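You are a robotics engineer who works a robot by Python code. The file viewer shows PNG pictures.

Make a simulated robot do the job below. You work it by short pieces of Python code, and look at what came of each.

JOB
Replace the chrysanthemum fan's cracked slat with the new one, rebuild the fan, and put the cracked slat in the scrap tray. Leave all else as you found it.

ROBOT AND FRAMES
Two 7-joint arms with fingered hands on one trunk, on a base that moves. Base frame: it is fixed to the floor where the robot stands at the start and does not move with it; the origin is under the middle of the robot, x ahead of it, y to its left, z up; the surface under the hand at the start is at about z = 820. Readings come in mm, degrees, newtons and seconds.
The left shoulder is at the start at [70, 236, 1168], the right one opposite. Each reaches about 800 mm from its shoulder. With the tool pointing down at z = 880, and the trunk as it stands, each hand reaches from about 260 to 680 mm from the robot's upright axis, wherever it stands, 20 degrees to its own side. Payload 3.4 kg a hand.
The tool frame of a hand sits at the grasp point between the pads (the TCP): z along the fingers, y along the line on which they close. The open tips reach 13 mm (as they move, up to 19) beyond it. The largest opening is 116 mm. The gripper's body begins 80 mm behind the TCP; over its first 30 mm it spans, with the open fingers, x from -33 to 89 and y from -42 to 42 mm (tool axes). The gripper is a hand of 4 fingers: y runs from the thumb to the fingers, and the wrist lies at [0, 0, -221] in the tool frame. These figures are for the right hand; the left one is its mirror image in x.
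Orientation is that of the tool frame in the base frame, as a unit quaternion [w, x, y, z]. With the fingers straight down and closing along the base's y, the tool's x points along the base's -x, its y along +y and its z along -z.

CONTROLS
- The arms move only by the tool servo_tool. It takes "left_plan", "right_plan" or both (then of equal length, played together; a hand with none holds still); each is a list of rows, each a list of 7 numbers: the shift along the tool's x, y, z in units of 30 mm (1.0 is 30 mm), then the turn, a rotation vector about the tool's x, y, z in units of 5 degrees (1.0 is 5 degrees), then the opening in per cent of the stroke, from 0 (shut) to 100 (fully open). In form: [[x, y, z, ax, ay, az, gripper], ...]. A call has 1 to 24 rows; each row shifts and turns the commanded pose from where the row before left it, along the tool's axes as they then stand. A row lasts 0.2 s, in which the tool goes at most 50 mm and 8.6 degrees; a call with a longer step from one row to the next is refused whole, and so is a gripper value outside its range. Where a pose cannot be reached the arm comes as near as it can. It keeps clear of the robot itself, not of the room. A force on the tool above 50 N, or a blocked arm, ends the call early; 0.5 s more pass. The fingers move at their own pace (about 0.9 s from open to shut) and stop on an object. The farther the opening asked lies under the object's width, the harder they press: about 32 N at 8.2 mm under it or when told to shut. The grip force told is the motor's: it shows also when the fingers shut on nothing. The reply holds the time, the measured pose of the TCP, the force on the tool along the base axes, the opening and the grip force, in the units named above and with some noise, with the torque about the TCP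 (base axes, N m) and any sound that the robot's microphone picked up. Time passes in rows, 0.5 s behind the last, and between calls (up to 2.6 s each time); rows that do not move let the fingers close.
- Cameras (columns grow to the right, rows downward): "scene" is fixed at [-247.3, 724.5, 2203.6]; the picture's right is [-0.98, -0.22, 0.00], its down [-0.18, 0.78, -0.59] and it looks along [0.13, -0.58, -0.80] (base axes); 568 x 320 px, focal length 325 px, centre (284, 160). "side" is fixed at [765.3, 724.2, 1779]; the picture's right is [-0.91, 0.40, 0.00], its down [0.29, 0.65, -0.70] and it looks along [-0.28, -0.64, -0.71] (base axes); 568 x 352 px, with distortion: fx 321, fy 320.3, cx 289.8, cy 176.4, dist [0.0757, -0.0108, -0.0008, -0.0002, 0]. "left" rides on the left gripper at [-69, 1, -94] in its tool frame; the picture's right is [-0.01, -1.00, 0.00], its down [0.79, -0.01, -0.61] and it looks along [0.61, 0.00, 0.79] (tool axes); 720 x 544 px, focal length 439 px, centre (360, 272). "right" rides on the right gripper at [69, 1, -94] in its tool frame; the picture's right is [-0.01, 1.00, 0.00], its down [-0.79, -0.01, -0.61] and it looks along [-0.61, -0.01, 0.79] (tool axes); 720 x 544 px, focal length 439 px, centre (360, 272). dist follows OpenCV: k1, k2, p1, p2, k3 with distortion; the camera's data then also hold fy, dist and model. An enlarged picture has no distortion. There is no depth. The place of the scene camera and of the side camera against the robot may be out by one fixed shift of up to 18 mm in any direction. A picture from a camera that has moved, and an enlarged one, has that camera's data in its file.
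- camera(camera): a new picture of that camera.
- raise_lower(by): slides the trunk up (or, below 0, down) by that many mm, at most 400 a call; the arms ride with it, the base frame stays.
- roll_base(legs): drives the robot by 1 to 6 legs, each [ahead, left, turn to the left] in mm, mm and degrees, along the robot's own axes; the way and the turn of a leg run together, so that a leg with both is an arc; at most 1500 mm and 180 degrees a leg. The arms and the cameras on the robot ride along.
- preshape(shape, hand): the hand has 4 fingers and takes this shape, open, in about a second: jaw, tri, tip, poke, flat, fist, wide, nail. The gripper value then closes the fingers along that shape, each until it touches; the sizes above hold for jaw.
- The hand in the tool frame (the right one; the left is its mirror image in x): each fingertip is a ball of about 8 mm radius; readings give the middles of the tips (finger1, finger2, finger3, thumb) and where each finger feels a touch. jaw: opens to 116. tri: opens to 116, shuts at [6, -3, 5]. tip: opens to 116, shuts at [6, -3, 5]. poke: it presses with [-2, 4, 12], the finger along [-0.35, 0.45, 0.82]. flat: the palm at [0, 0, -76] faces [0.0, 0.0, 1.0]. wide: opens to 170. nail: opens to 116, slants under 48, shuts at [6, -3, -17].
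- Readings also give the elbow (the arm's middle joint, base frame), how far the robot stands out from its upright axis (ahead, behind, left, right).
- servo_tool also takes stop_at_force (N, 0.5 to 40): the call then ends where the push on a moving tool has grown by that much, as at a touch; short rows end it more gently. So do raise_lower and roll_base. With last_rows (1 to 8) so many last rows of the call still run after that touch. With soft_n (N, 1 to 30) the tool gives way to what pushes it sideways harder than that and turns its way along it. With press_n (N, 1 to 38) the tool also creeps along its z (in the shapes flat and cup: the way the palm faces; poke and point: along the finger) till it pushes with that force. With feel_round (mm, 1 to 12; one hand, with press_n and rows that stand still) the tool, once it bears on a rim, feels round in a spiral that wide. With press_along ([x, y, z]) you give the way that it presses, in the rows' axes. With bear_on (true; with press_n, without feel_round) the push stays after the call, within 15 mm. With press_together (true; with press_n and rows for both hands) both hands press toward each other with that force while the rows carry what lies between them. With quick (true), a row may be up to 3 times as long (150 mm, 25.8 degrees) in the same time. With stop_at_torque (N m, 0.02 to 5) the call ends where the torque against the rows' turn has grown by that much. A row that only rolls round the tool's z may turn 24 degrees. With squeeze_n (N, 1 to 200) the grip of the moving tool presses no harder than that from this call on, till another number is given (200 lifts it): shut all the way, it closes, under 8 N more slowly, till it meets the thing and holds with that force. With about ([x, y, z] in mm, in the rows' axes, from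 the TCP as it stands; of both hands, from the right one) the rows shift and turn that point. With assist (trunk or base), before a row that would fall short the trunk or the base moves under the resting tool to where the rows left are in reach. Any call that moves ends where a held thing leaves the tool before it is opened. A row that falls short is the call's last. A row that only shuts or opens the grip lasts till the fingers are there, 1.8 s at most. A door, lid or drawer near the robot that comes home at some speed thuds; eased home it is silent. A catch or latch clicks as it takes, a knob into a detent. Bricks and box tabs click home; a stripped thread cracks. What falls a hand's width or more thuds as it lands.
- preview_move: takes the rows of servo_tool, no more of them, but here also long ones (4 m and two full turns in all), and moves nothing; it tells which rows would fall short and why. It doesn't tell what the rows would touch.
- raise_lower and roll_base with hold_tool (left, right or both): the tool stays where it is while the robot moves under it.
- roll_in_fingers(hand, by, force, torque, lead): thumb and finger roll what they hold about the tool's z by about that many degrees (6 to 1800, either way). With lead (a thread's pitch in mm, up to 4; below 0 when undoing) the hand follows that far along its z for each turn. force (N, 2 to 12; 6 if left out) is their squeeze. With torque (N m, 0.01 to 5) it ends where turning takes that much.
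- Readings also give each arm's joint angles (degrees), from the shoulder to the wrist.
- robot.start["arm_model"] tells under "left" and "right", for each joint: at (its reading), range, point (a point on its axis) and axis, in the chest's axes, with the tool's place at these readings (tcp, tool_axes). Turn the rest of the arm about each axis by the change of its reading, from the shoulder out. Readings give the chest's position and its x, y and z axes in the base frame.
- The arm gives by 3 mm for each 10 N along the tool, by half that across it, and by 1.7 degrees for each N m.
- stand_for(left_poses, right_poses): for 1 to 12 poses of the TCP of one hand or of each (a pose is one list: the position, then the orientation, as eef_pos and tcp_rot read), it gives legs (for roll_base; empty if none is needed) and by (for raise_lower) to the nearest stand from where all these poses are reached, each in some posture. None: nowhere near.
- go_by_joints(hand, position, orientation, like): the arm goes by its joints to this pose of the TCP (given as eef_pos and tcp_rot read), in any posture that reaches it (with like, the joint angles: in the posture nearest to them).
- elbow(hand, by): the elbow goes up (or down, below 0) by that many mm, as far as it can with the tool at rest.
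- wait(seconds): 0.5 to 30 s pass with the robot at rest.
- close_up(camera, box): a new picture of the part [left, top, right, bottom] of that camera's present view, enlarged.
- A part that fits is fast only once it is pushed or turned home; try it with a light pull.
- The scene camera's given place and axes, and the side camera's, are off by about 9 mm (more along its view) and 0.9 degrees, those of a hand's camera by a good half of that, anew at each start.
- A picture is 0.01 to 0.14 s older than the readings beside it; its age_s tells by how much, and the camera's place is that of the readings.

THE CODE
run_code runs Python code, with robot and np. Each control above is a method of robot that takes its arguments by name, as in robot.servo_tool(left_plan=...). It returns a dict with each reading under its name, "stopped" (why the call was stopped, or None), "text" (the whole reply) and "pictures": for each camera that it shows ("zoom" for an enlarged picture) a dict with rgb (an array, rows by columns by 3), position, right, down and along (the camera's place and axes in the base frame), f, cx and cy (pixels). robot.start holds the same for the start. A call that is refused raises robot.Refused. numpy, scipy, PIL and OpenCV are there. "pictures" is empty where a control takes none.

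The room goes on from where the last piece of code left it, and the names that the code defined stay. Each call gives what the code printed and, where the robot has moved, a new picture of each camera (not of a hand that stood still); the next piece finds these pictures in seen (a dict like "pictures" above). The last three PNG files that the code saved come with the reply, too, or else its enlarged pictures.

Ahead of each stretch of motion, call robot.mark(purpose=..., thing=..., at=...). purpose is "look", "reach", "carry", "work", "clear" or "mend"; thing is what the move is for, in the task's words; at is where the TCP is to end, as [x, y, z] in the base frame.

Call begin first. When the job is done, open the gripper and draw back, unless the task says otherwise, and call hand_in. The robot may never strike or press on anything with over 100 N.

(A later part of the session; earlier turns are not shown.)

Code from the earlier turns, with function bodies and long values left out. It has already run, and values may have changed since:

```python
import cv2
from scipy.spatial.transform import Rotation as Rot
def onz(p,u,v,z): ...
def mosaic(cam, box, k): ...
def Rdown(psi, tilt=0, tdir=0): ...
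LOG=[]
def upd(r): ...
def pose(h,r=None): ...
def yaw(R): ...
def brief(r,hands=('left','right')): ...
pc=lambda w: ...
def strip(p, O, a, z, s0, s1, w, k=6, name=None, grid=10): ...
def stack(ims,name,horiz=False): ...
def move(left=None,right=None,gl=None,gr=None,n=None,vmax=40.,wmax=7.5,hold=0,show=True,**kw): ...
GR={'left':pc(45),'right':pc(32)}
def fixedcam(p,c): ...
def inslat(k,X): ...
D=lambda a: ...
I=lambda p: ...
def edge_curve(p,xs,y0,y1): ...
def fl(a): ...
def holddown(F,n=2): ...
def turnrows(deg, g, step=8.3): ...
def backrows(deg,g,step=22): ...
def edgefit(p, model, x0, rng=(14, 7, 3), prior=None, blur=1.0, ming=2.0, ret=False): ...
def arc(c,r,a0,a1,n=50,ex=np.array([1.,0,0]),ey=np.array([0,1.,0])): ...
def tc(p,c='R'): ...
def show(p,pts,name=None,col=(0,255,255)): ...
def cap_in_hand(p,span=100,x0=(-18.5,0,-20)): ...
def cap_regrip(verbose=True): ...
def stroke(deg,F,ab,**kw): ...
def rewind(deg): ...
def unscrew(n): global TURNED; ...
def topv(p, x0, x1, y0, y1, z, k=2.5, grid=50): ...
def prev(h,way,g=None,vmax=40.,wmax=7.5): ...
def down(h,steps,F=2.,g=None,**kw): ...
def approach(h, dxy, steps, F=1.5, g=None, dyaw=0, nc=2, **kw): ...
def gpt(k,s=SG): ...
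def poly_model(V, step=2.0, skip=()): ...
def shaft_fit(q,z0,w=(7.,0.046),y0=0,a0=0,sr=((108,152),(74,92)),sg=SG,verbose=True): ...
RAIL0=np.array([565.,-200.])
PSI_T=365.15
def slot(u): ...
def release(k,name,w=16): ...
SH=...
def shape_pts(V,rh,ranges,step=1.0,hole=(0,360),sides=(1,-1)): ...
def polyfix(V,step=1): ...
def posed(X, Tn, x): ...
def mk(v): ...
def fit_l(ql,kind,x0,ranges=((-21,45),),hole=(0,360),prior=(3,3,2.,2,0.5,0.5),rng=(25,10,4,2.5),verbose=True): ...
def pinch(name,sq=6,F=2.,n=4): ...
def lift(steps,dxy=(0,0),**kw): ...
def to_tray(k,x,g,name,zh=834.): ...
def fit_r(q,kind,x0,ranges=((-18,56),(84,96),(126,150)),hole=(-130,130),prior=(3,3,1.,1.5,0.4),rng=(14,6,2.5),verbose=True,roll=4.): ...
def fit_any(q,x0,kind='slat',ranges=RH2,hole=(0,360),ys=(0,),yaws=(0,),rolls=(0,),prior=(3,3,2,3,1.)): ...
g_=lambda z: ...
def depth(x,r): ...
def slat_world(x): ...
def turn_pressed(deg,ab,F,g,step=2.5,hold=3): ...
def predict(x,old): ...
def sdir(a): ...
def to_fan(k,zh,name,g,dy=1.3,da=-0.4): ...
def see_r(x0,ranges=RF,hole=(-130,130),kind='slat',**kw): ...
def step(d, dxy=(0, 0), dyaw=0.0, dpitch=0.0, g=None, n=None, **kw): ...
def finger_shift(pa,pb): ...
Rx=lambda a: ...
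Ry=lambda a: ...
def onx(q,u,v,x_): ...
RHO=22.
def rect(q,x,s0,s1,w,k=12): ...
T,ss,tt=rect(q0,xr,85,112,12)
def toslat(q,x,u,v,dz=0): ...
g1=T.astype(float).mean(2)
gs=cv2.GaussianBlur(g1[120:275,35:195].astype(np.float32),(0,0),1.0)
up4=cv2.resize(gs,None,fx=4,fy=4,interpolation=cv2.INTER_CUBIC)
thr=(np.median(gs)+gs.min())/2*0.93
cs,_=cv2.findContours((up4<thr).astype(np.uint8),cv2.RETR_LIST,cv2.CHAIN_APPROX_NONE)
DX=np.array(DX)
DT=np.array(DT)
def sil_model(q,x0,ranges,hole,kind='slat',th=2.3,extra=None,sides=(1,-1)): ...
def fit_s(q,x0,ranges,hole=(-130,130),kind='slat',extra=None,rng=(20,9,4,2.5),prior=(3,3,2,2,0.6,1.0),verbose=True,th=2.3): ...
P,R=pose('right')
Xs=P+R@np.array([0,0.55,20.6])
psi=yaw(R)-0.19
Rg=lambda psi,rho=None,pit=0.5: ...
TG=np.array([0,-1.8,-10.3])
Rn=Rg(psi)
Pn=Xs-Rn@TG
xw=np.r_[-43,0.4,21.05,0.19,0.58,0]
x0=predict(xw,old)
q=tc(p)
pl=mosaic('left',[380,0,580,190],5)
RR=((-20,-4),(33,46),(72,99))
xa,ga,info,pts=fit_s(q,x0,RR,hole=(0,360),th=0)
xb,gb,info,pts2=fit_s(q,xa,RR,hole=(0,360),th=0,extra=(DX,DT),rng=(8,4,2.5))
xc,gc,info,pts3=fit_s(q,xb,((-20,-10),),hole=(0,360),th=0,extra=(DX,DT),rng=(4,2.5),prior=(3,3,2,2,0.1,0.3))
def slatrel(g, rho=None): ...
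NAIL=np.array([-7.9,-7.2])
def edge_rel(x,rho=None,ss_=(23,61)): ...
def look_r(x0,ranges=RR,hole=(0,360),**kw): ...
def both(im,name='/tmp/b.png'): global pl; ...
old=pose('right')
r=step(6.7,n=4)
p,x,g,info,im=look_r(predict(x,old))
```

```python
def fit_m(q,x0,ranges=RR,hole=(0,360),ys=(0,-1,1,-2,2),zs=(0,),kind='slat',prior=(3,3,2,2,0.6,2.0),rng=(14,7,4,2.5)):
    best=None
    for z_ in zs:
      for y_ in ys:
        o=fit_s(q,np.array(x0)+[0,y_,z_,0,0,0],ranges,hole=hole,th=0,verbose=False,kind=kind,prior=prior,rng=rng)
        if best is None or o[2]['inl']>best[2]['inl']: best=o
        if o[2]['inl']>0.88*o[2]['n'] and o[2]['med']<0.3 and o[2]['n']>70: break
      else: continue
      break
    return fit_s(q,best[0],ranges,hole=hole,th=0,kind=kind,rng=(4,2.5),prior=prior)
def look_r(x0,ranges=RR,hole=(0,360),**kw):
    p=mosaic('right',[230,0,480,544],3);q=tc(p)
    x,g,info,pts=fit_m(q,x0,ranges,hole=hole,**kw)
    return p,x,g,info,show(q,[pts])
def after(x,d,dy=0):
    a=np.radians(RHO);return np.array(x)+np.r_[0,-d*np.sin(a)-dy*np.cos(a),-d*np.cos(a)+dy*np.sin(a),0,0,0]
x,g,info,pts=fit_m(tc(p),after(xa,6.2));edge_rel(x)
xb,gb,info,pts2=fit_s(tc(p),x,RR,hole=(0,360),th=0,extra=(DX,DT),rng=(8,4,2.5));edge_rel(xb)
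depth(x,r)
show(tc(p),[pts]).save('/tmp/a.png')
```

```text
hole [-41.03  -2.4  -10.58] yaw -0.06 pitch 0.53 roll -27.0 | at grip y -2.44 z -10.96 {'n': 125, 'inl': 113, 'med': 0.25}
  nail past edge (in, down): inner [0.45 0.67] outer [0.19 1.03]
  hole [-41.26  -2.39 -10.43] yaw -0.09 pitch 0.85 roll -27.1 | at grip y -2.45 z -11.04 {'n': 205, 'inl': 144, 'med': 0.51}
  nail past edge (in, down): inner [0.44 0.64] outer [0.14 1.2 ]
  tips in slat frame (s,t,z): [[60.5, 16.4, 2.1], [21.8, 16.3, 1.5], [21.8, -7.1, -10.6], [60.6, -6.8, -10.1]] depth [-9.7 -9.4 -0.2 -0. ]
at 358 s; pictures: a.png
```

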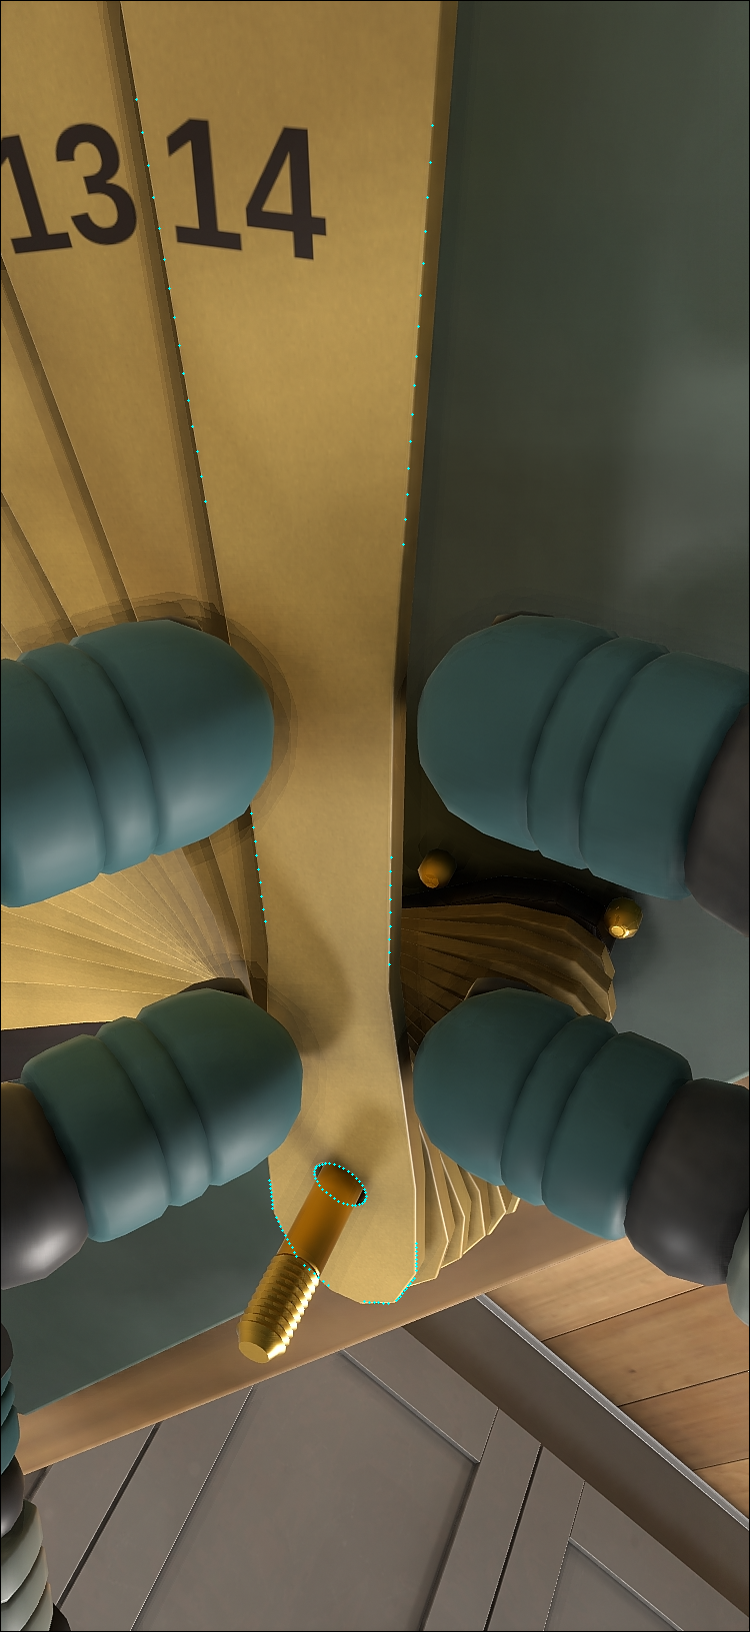

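```python
WG=4.0
r=upd(robot.servo_tool(right_plan=[[0]*6+[pc(WG)]]*2));GR['right']=pc(WG);brief(r,('right',))
p,x,g,info,im=look_r(x,ranges=((-20,-4),(35,44),(76,99)),hole=(0,0.1));edge_rel(x);depth(x,r);both(im)
```

```text
t 358.7 stopped None
  right [494.6  77.4 860.2] yaw -49.78 z [0.285, 0.236, -0.929] F [0.5, 0.4, -0.1] T [-0.05, 0.01, -0.05] w 6.4 g 3.0
    tips [[19.0, 9.4, -18.3], [-19.2, 9.4, -18.0], [-18.4, -11.1, -16.4], [18.6, -10.9, -18.3]] q [76.6, 10.8, -98.4, 108.6, -127.0, 77.2, 72.8]
  | left_mean force: [-0.14, -0.12, 0.11]
  | right_mean force: [-0.1, 0.24, 0.07]
  | right_touch: [[19.8, 4.9, -14.8], [-19.5, 5.2, -16.4], [-21.5, -7.5, -8.7], [23.1, -8.1, -9.5]]
  | right joints allow a turn about the tool's z of: [130.0, -260.0]
  hole [-43.26  -2.15 -10.3 ] yaw -0.27 pitch 0.17 roll -29.3 | at grip y -2.35 z -10.43 {'n': 86, 'inl': 82, 'med': 0.21}
  nail past edge (in, down): inner [ 0.23 -0.02] outer [0.47 0.13]
  tips in slat frame (s,t,z): [[62.2, 14.2, -1.0], [24.0, 13.9, -0.9], [24.9, -4.8, -9.6], [61.9, -3.5, -11.0]] depth [-7.3 -7.2  1.9  3.2]
at 359 s; pictures: scene, right, side, b.png
```

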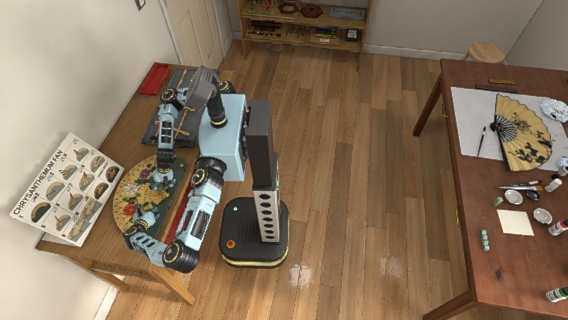

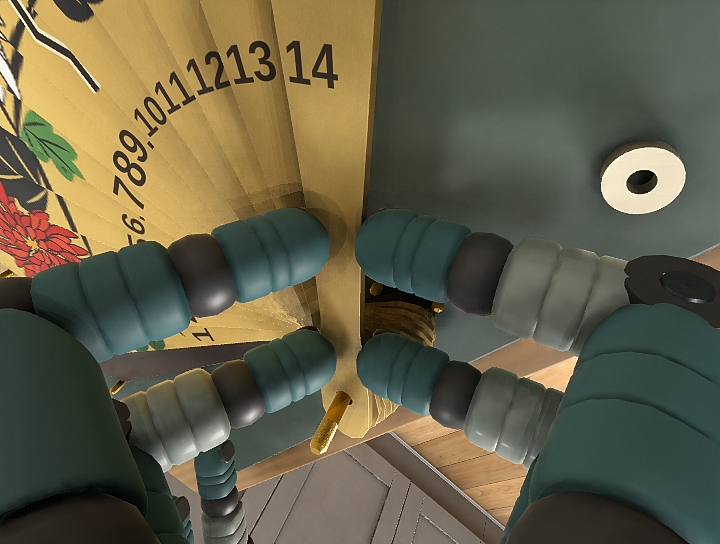

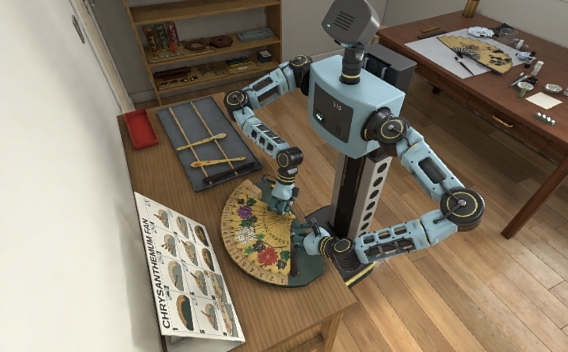

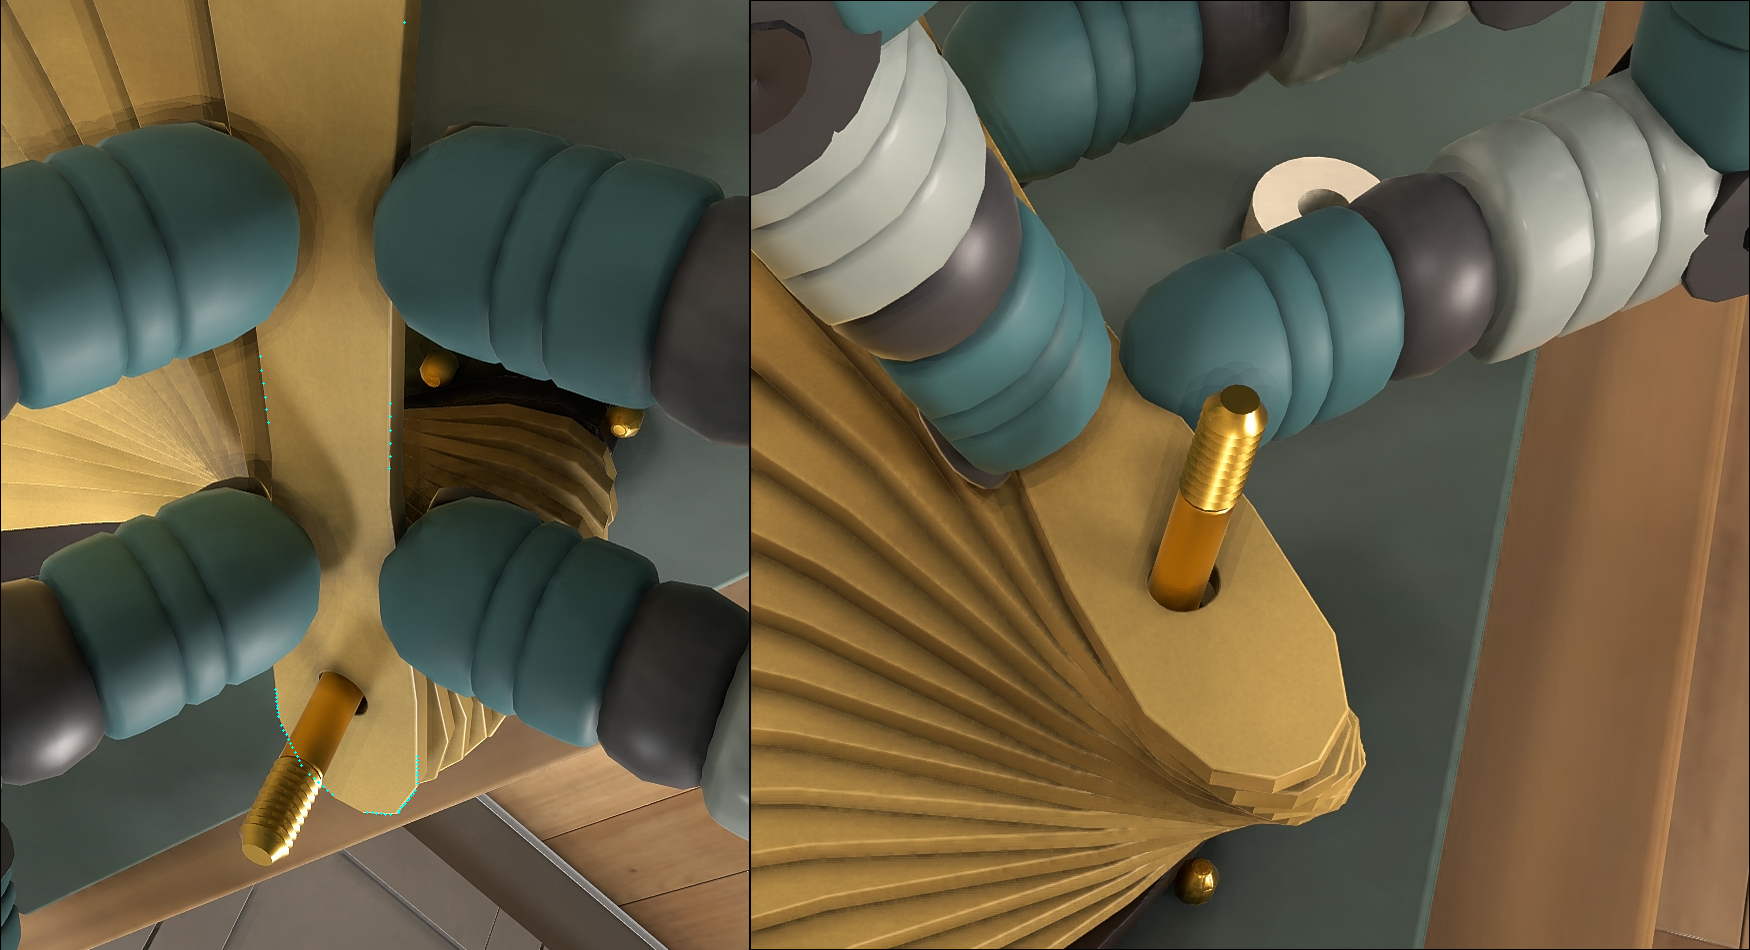

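```python
P,R=pose('right')
robot.mark(purpose='carry',thing='slat 14: off the post',at=[P[0],P[1],P[2]+28])
RH=((-20,-4),(35,44),(76,99))
xg,g,info,pts=fit_s(tc(p),np.r_[-41.1,-2.4,-11.5,-0.27,0.2,-28.5],RH,hole=(0,360),th=0,extra=(DX,DT),rng=(8,4,2.5));edge_rel(xg)
def rise(st,dy=0.,g=None,**kw):
    P,R=pose('right');up=R.T@np.array([0,0,1.]);a=np.radians(RHO);et=np.array([0,np.cos(a),-np.sin(a)]);g=GR['right'] if g is None else g
    return upd(robot.servo_tool(right_plan=[fl(np.r_[(up*d+(et*dy if i==0 else 0))/30,0,0,0,g]) for i,d in enumerate(st)],**kw))
r=rise([1.5,2.5,2],dy=-0.4);brief(r,('right',))
p=mosaic('right',[230,0,480,544],3)
x,g,info,pts=fit_s(tc(p),xg,RH,hole=(0,360),th=0,extra=(DX,DT),rng=(14,8,4,2.5));edge_rel(x);both(show(tc(p),[pts]))
```

```text
hole [-41.2   -2.09 -11.55] yaw -0.26 pitch 1.05 roll -30.5 | at grip y -2.28 z -12.30 {'n': 197, 'inl': 137, 'med': 0.49}
  nail past edge (in, down): inner [-0.27  1.25] outer [-0.51  1.98]
t 360.0 stopped None
  right [495.1  75.2 863.7] yaw -49.68 z [0.285, 0.236, -0.929] F [1.1, 0.3, -0.5] T [0.0, -0.05, -0.05] w 6.0 g 2.3
    tips [[19.0, 9.4, -18.3], [-19.2, 9.4, -18.0], [-18.4, -11.1, -16.4], [18.6, -10.9, -18.3]] q [77.0, 10.9, -97.9, 108.9, -126.4, 77.6, 72.7]
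  | right_touch: [[19.1, 4.7, -14.9], [-19.1, 4.3, -16.3], [-21.1, -8.0, -9.1], [23.0, -8.3, -8.7]]
  | right joints allow a turn about the tool's z of: [130.0, -260.0]
  hole [-41.17  -1.89 -11.47] yaw -0.44 pitch 1.14 roll -30.3 | at grip y -2.20 z -12.29 {'n': 197, 'inl': 139, 'med': 0.51}
  nail past edge (in, down): inner [-0.36  1.18] outer [-0.53  2.02]
at 360 s; pictures: scene, right, side, b.png
```

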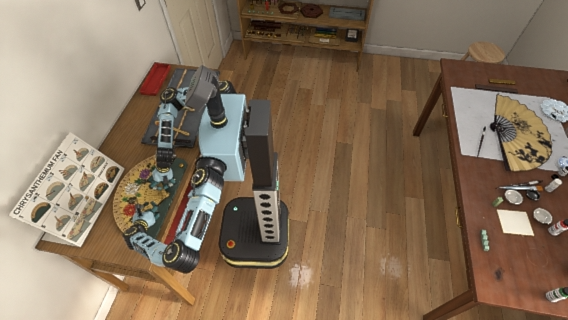

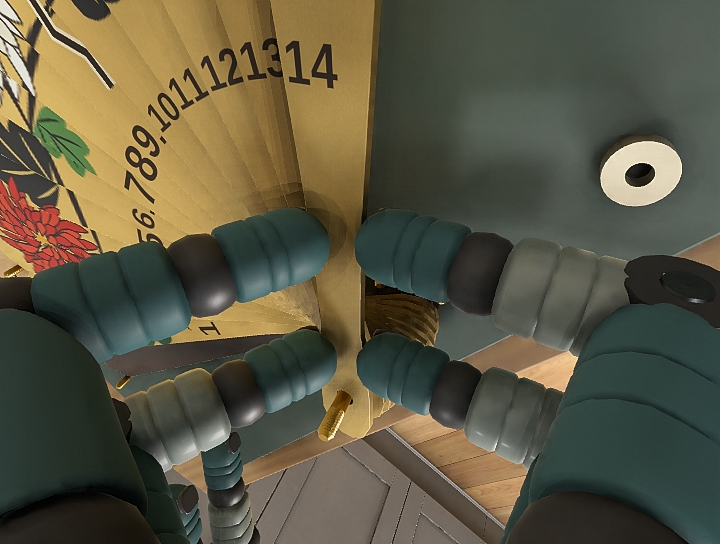

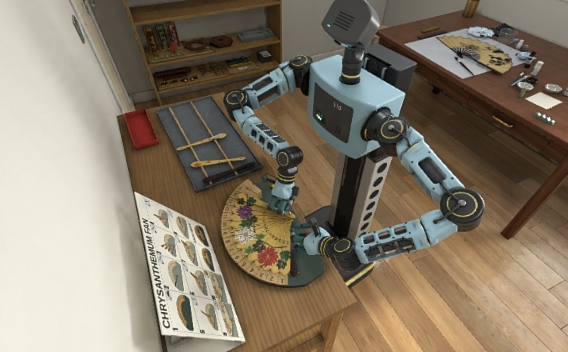

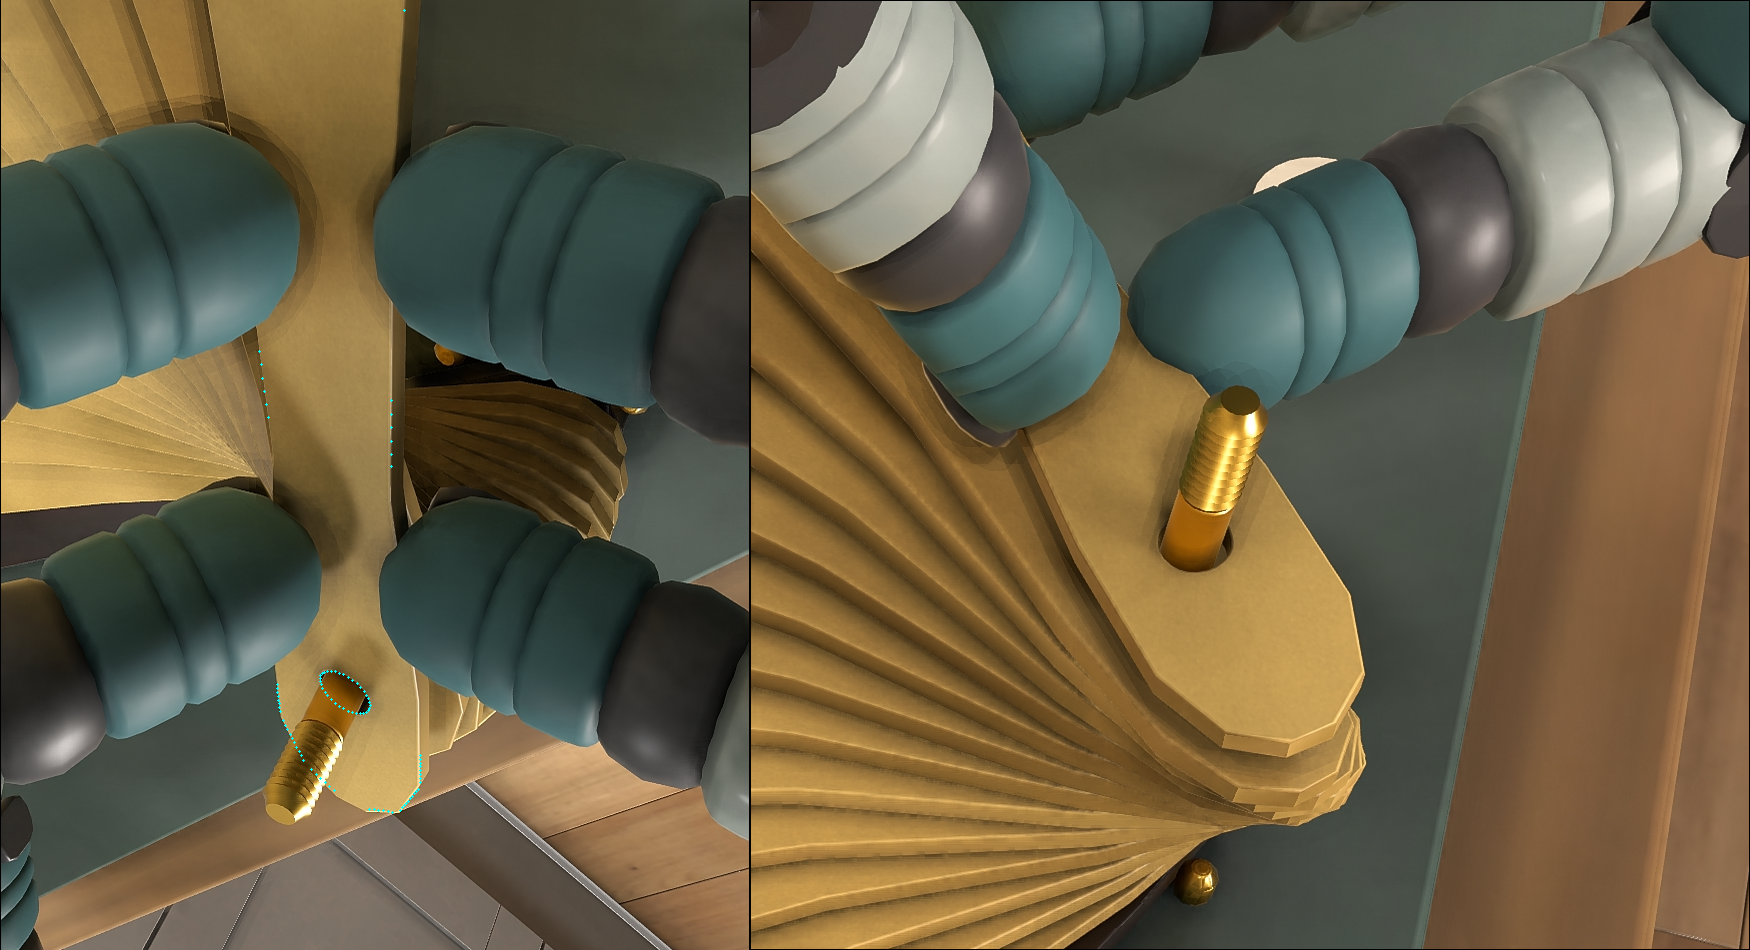

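```python
def touching(r):
    t=r.get('right_touch');return [] if t is None else [i for i in range(4) if t[i] is not None and not isinstance(t[i],str)]
def rail_pose(x,u,clear=1.5,rho=24.,dpsi=0.,sr=46.,zr=830.7):
    # hand pose that puts the held slat (pose x in the tool frame) across the rails, hub toward the robot
    Rs=Rot.from_euler('ZYX',x[3:6],degrees=True).as_matrix();Rt=Rg(PSI_T+dpsi,rho,0.)
    for _ in range(3):
        e=Rt@Rs[:,0];want=D(PSI_T+dpsi);ax=np.cross(e,want);Rt=Rot.from_rotvec(ax).as_matrix()@Rt
    V=SH['slat']['V'];low=[]
    for s_ in (sr,sr+110):
        w=np.interp(s_,V[:,0],V[:,1]);low+=[(Rt@(x[:3]+Rs@np.array([s_,t_,2.3])))[2] for t_ in (-w,w)]
    C=Rt@(x[:3]+Rs@np.array([sr,0,0]));S=RAIL0+u*D(PSI_T-90)[:2]
    return np.r_[S-C[:2],zr+clear-min(low)],Rt
def slerpR(R0,R1,f): return R0@Rot.from_rotvec(f*Rot.from_matrix(R0.T@R1).as_rotvec()).as_matrix()
def carry_rail(x,u,name,**kw):
    P,R=pose('right');Pt,Rt=rail_pose(x,u,**kw);d=Pt[:2]-P[:2];L=np.linalg.norm(d);d/=L
    way=[(np.r_[P[:2]+18*d,max(P[2]+6,896)],slerpR(R,Rt,0.04)),(np.r_[P[:2]+200*d,899],slerpR(R,Rt,0.45)),(np.r_[Pt[:2]-35*d,862],slerpR(R,Rt,0.97)),(Pt+[0,0,16],Rt),(Pt,Rt)]
    robot.mark(purpose='carry',thing=name+': to the rails of the tray',at=Pt.tolist())
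    r=move(right=way,vmax=38,wmax=7,show=False);print('target',Pt);return r
r=rise([3,4.5,5,5,4,3]);brief(r,('right',))
p=mosaic('right',[230,0,480,544],3)
x,g,info,pts=fit_s(tc(p),x,RH,hole=(0,360),th=0,extra=(DX,DT),rng=(14,8,4,2.5));edge_rel(x);slat_world(x)
assert len(touching(r))==4 and r['stopped'] is None and abs(g[2]+12.3)<1.2
r=carry_rail(x,303,'slat 14');brief(r,('right',))
p=mosaic('right',[230,0,480,544],3)
x,g,info,pts=fit_s(tc(p),x,RH,hole=(0,360),th=0,extra=(DX,DT),rng=(14,8,4,2.5));edge_rel(x);slat_world(x)
show(tc(p),[pts]).save('/tmp/a.png')
```

```text
t 361.7 stopped None
  right [495.4  75.8 890.3] yaw -49.63 z [0.284, 0.236, -0.929] F [0.4, 0.0, -0.6] T [0.02, -0.01, 0.02] w 6.0 g 2.3
    tips [[19.1, 9.8, -17.3], [-19.2, 9.4, -18.0], [-18.4, -11.1, -16.4], [18.6, -10.9, -18.3]] q [79.1, 11.3, -95.1, 110.6, -123.4, 80.1, 72.1]
  | right_touch: [[18.9, 5.5, -15.0], [-18.7, 6.1, -16.2], [-18.8, -8.2, -9.6], [23.3, -7.9, -9.3]]
  | right joints allow a turn about the tool's z of: [130.0, -260.0]
  hole [-41.22  -1.3  -12.04] yaw -0.68 pitch -0.03 roll -26.9 | at grip y -1.79 z -12.02 {'n': 201, 'inl': 141, 'med': 0.46}
  nail past edge (in, down): inner [-0.83  1.52] outer [-0.55  1.68]
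  world: hole [466.2  105.15 901.79] dir -49.0 tilt [0.47 5.18]
target [ 587.14 -498.97  823.49]
t 364.2 stopped stopped in row 11 (right hand): the held thing left the tool; the commanded pose is now the measured one
  right [ 542.8 -218.1  887.1] yaw -17.43 z [0.114, 0.381, -0.918] F [0.0, 0.8, 1.1] T [-0.09, 0.01, -0.03] w 4.2 g 0.1
    tips [[19.1, 9.8, -17.3], [-19.6, 11.0, -17.3], [-18.4, -11.1, -16.4], [19.4, -10.4, -16.6]] q [79.4, 83.1, -95.9, 132.2, -96.2, 56.0, -14.3]
  | right_touch: [-, [-18.6, 5.5, -14.5], [-20.6, -9.3, -8.1], -]
  | right joints allow a turn about the tool's z of: [180.0, -150.0]
  | stopped in row 11 (right hand): the held thing left the tool; the commanded pose is now the measured one
  hole [-35.05  -1.81 -17.26] yaw 0.72 pitch 9.23 roll -45.4 | at grip y -1.37 z -22.89 {'n': 67, 'inl': 31, 'med': 1.32}
  nail past edge (in, down): inner [-3.76  6.46] outer [-7.28 12.28]
  world: hole [ 507.89 -212.58  903.86] dir -21.8 tilt [ 7.86 21.57]
at 365 s; pictures: scene, right, side, a.png
```

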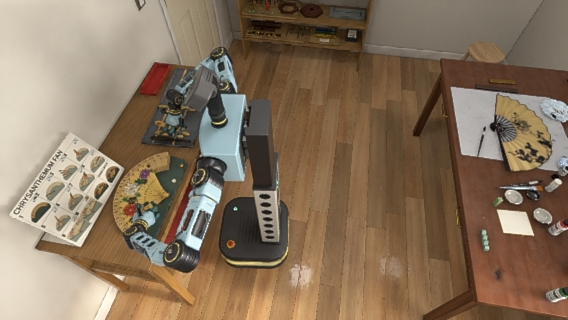

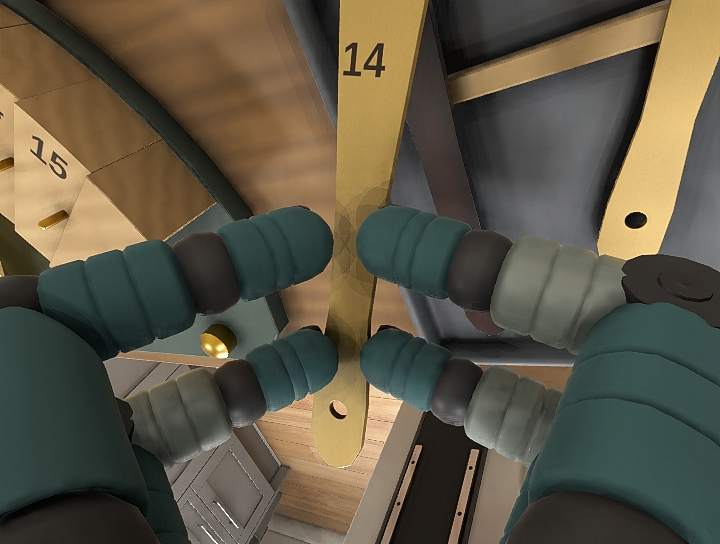

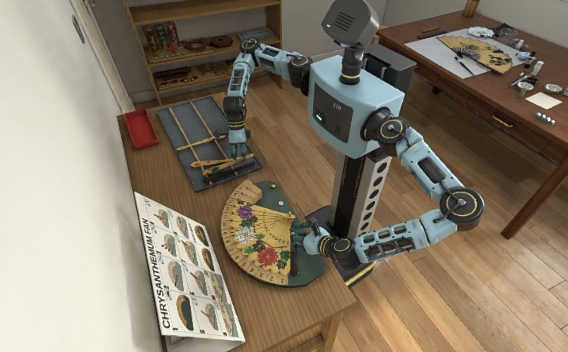

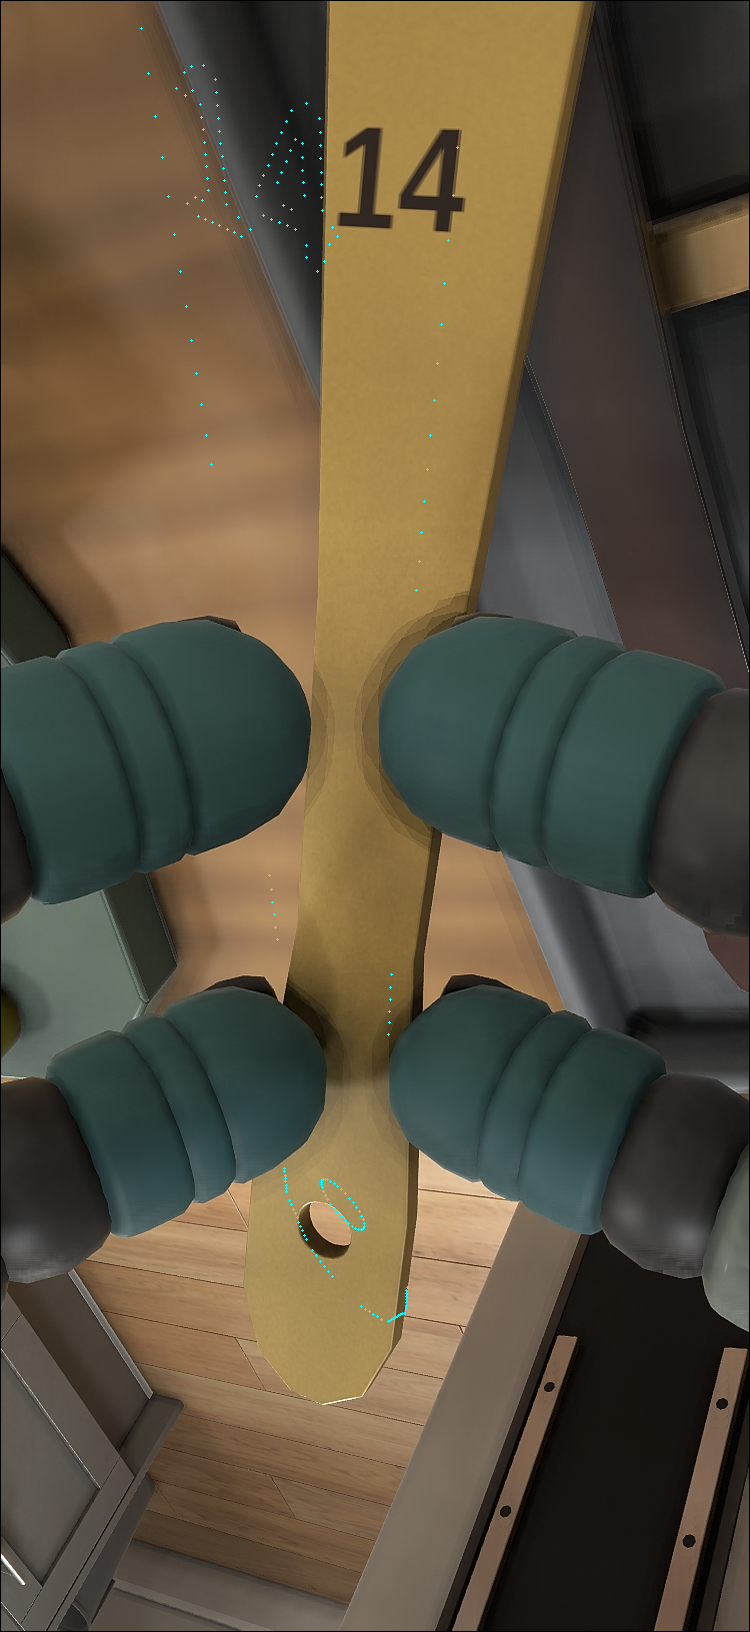

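```python
St=fixedcam(mosaic('side',[175,125,275,200],6),'S');I(St).resize((1200,900)).save('/tmp/a.png')
Ct=fixedcam(mosaic('scene',[145,95,205,160],6),'C');I(Ct).resize((900,975)).save('/tmp/b.png')
q=tc(p);best=None
for pit in (-12,-16,-20):
  for ya in (4,7):
    for ro in (-15,-25):
        Rm=Rot.from_euler('ZYX',[ya,pit,ro],degrees=True).as_matrix();h=np.array([-19,-1.0,-11.5])-Rm@[22,0,0]
        o=fit_s(q,np.r_[h,ya,pit,ro],((-20,10),(35,44),(76,99)),hole=(0,360),th=0,verbose=False,prior=(4,4,4,5,6,10),rng=(30,14,7,3))
        if best is None or o[2]['inl']>best[2]['inl']: best=o
x,g,info,pts=fit_s(q,best[0],((-20,10),(35,44),(76,99)),hole=(0,360),th=0,extra=(DX,DT),prior=(4,4,4,5,6,10),rng=(10,5,2.5))
slat_world(x);depth(x,r);show(q,[pts]).save('/tmp/c.png')
P,R=pose('right');Rs=R@Rot.from_euler('ZYX',x[3:6],degrees=True).as_matrix();H=P+R@x[:3]
for s_ in (0,100,150,195,210):
    X=H+Rs@[s_,0,0];print(s_,X,'u,v',(X[:2]-RAIL0)@D(PSI_T-90)[:2],(X[:2]-RAIL0)@D(PSI_T)[:2])
print(r['right_elbow'],LOG[-2]['right_elbow'],r['chest position'])
```

```text
hole [-40.56  -3.8  -16.31] yaw 6.91 pitch -19.05 roll -28.8 | at grip y 0.81 z -3.07 {'n': 225, 'inl': 178, 'med': 0.47}
  world: hole [ 503.3  -208.83  903.8 ] dir -15.9 tilt [-20.49   3.69]
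  tips in slat frame (s,t,z): [[57.2, 15.6, -15.2], [21.0, 14.7, -1.4], [19.9, -5.3, -10.9], [55.4, -2.7, -23.7]] depth [-8.9 -7.7  1.8  3.9]
0 [ 503.3  -208.83  903.8 ] u,v 3.2569401239351197 -62.243448580333045
100 [ 593.4  -234.47  868.81] u,v 36.88251520184874 25.189069181707303
150 [ 638.45 -247.29  851.31] u,v 53.69530274080555 68.9053280627275
195 [ 678.99 -258.83  835.56] u,v 68.82681152586669 108.2499610556456
210 [ 692.51 -262.68  830.31] u,v 73.87064778755375 121.3648387199517
[347.0, -547.6, 1155.4] [509.3, -271.5, 1120.3] [131.1, -73.0, 1168.9]
at 365 s; pictures: a.png, b.png, c.png
```

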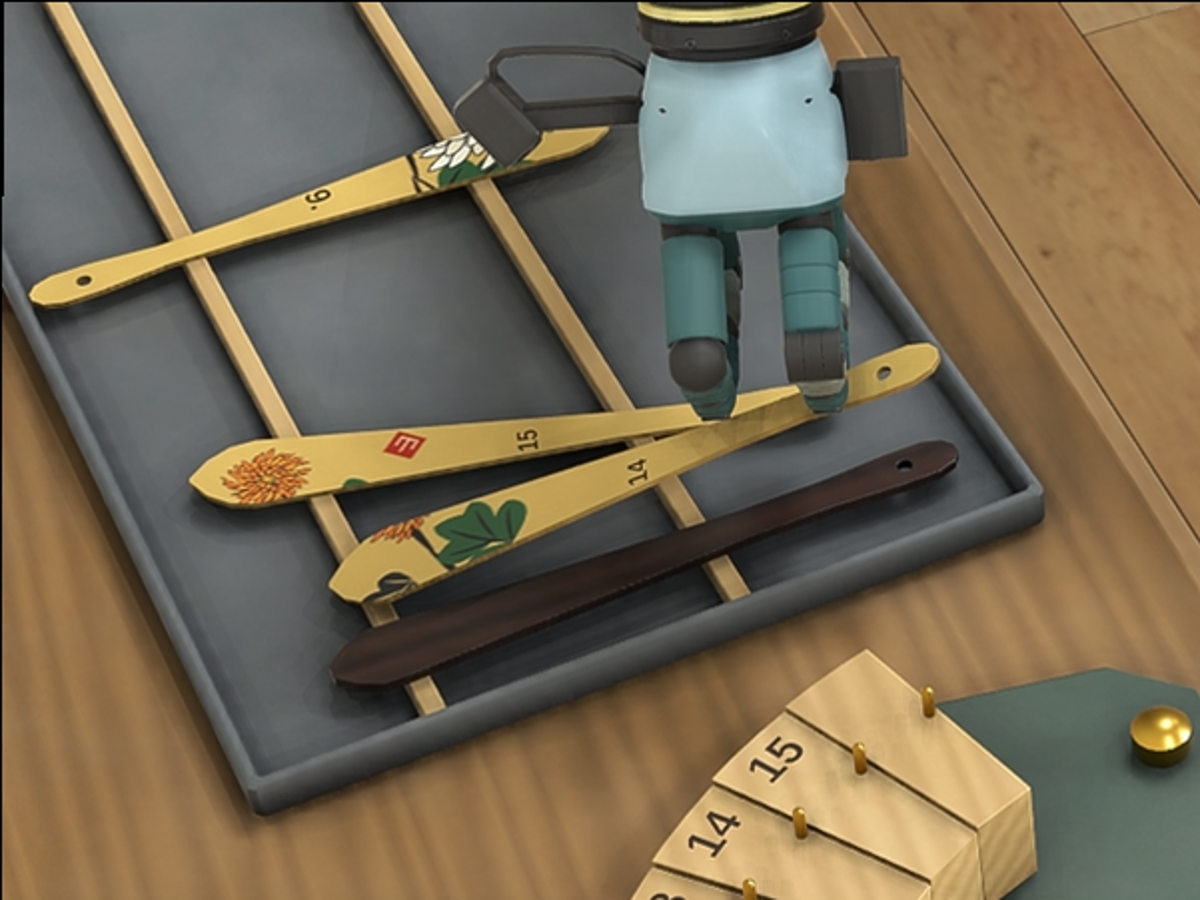

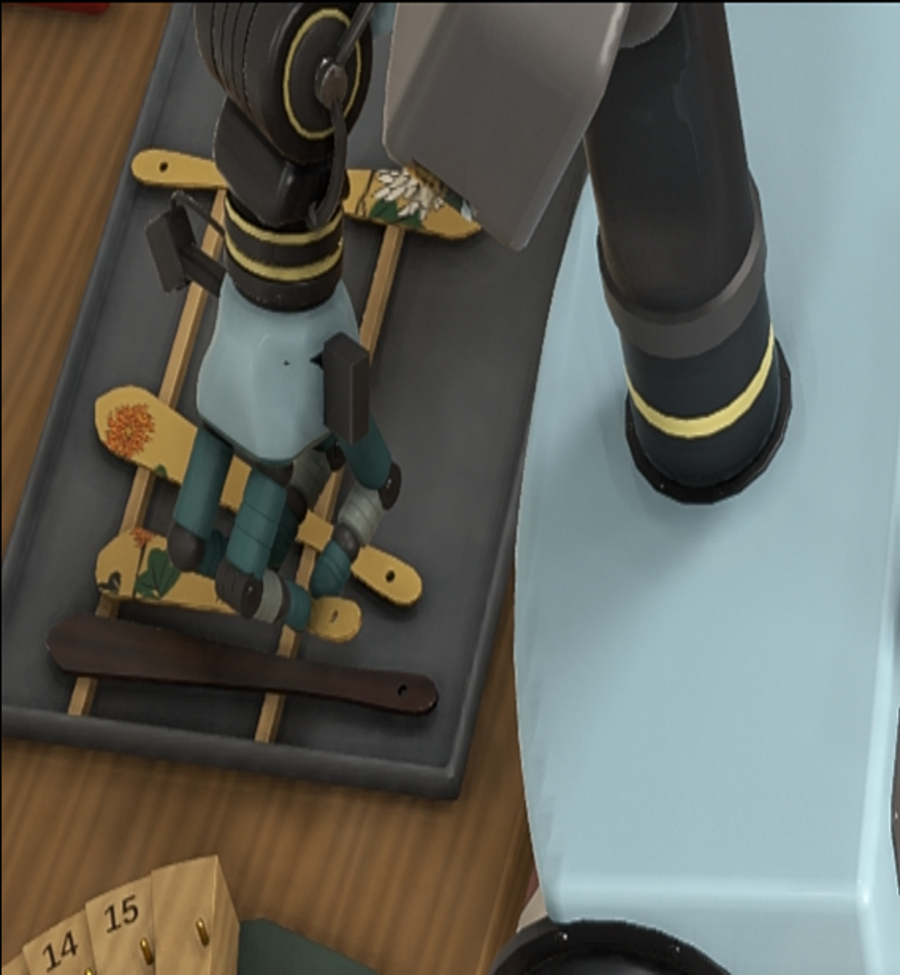

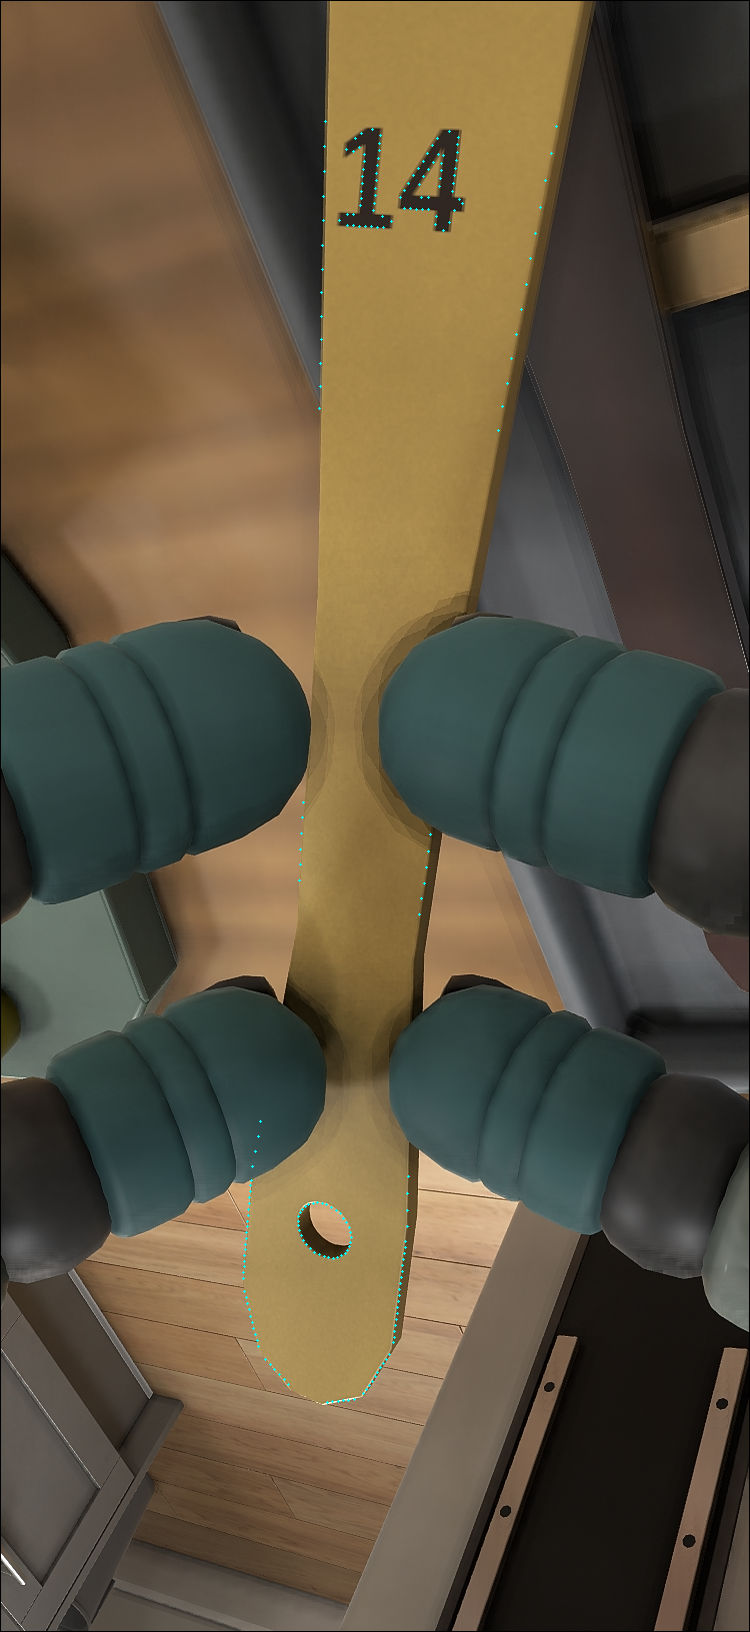

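```python
uv=lambda X:np.array([(X[:2]-RAIL0)@D(PSI_T-90)[:2],(X[:2]-RAIL0)@D(PSI_T)[:2]])
def fromuv(u,v): return RAIL0+u*D(PSI_T-90)[:2]+v*D(PSI_T)[:2]
def wcam(p,h='right'):
    # hand camera in the base frame, from the calibrated tool-frame camera and the pose reading
    q=tc(p,h[0].upper());P,R=pose(h);w=dict(q);w['position']=P+R@np.array(q['position'])
    for k in ('right','down','along'): w[k]=R@np.array(q[k])
    return w
pf=mosaic('right',[0,0,720,544],2);W=wcam(pf)
a=strip(W,RAIL0,PSI_T-90,833.5,-30,170,130,k=4,grid=20)
b=strip(St,RAIL0,PSI_T-90,834,-30,170,130,k=4,grid=20)
stack([a,b],'/tmp/a.png',True)
print('slat15 hole',uv(onz(W,636*2,219*2,833.3)))
for s_ in (0,21,100,195,210): print(s_,uv(H+Rs@[s_,0,0]))
```

```text
slat15 hole [ 82.3  -50.75]
0 [  3.26 -62.24]
21 [ 10.32 -43.88]
100 [36.88 25.19]
195 [ 68.83 108.25]
210 [ 73.87 121.36]
at 365 s; pictures: a.png
```

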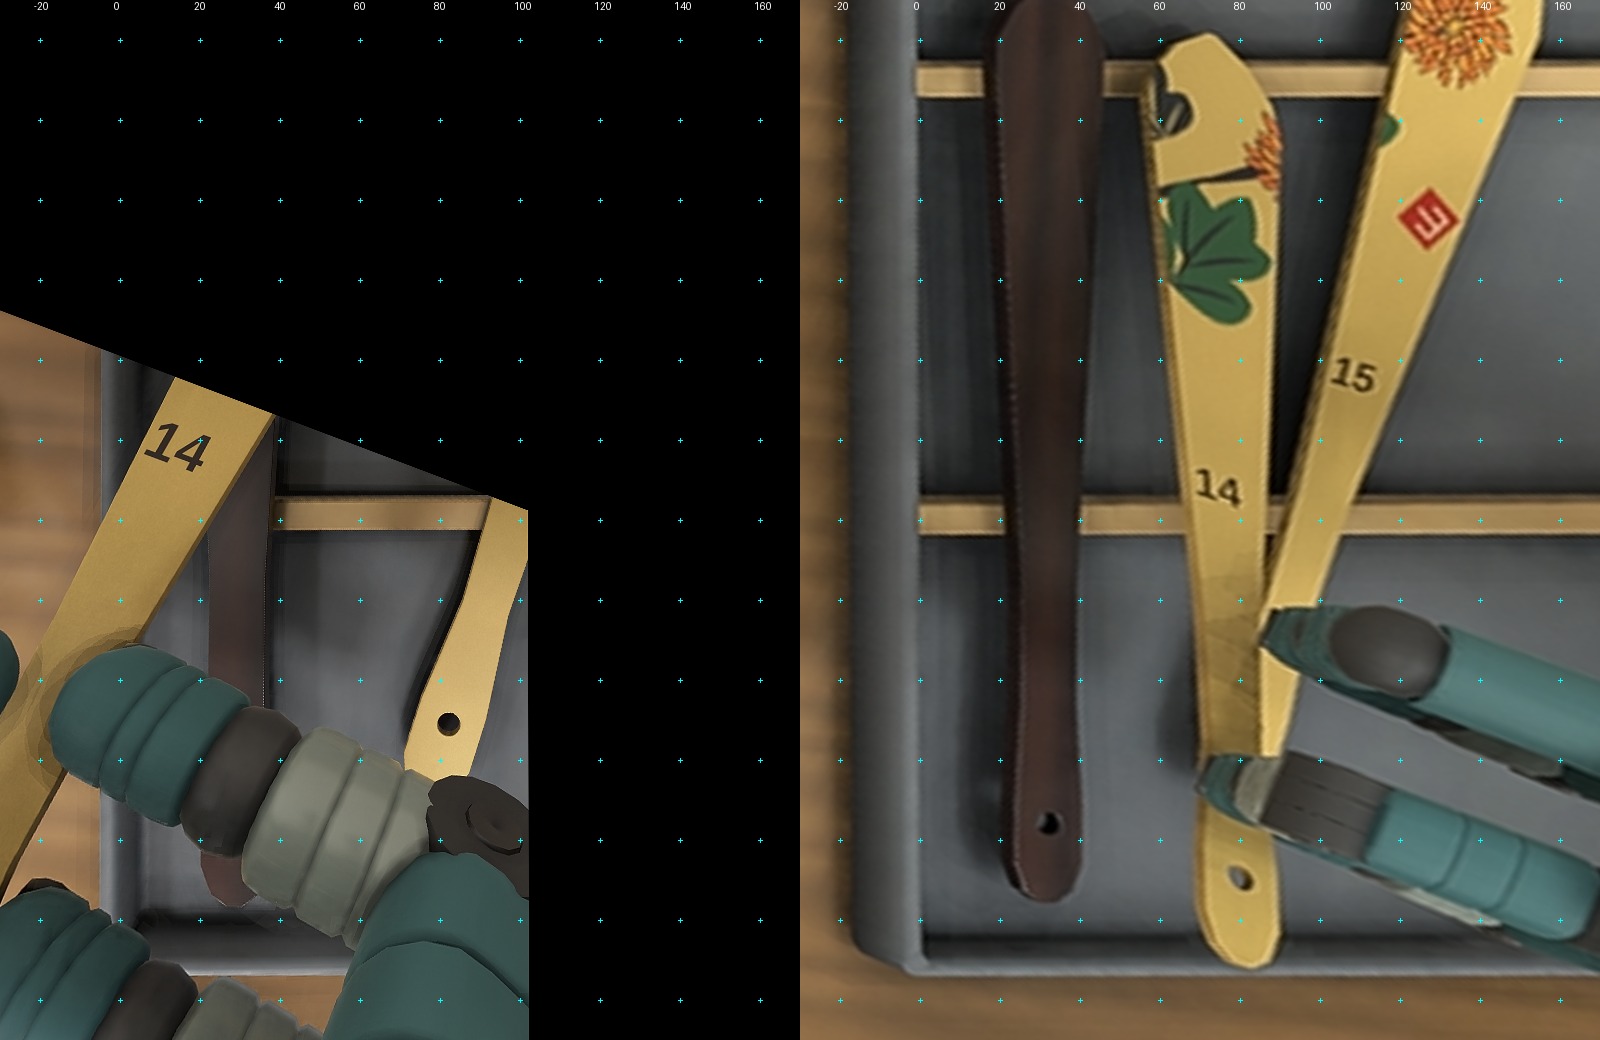

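```python
P,R=pose('right');Rst=Rot.from_euler('ZYX',x[3:6],degrees=True).as_matrix();piv=x[:3]+Rst@[21,0,1.15];ax=Rst[:,1]
def hand_for(dirdeg,pit,rho):
    ps=dirdeg
    for _ in range(4):
        Rt=Rdown(ps)@Ry(pit)@Rx(rho);a=Rt@ax;e=np.cross(a,[0,0,-1.]);ps+=dirdeg-np.degrees(np.arctan2(e[1],e[0]))
    return Rt,np.degrees(np.arcsin(a[2]))
Rt,tl=hand_for(-3.85,14,9);print('slat roll at the end',tl,'yaw',yaw(Rt))
pv0=P+R@piv;pv1=np.r_[fromuv(60,-26.6),831+4.8];print(pv0,pv1)
way=[]
for f,fz in ((0.4,0.25),(0.8,0.62),(1.0,0.92),(1,1)):
    Rf=slerpR(R,Rt,f);pv=pv0+(pv1-pv0)*np.array([f,f,fz]);way.append((pv-Rf@piv,Rf))
prev('right',way)
robot.mark(purpose='mend',thing='slat 14: lay it on the rails after it slipped',at=way[-1][0].tolist())
r=move(right=way,n=9)
pA=mosaic('right',[230,0,480,544],3);I(pA).save('/tmp/a.png')
St=fixedcam(mosaic('side',[175,125,275,200],6),'S');I(St).resize((1200,900)).save('/tmp/b.png')
```

```text
slat roll at the end 18.279349789434793 yaw -2.278149208214833
[ 521.81 -214.18  895.38] [ 543.89 -262.15  835.8 ]
5 every row is in reach
right fingertips at the last pose, as now bent (base frame): [[580.0, -274.0, 853.0], [543.0, -273.0, 844.0], [543.0, -252.0, 847.0], [580.0, -254.0, 856.0]]
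t 367.9 stopped None
  right [ 565.7 -262.   833.5] yaw -2.27 z [0.247, 0.146, -0.958] F [0.1, -0.1, 0.1] T [-0.01, -0.02, 0.03] w 4.1 g 0.1
    tips [[19.1, 9.8, -17.3], [-18.8, 10.1, -17.7], [-18.9, -10.2, -17.1], [19.4, -10.4, -16.6]] q [74.5, 79.1, -99.9, 129.9, -119.7, 59.3, -20.3]
  | right_touch: [-, [-18.8, 5.7, -14.4], [-20.5, -7.1, -8.1], -]
  | right joints allow a turn about the tool's z of: [190.0, -150.0]
at 368 s; pictures: scene, right, side, a.png, b.png
```

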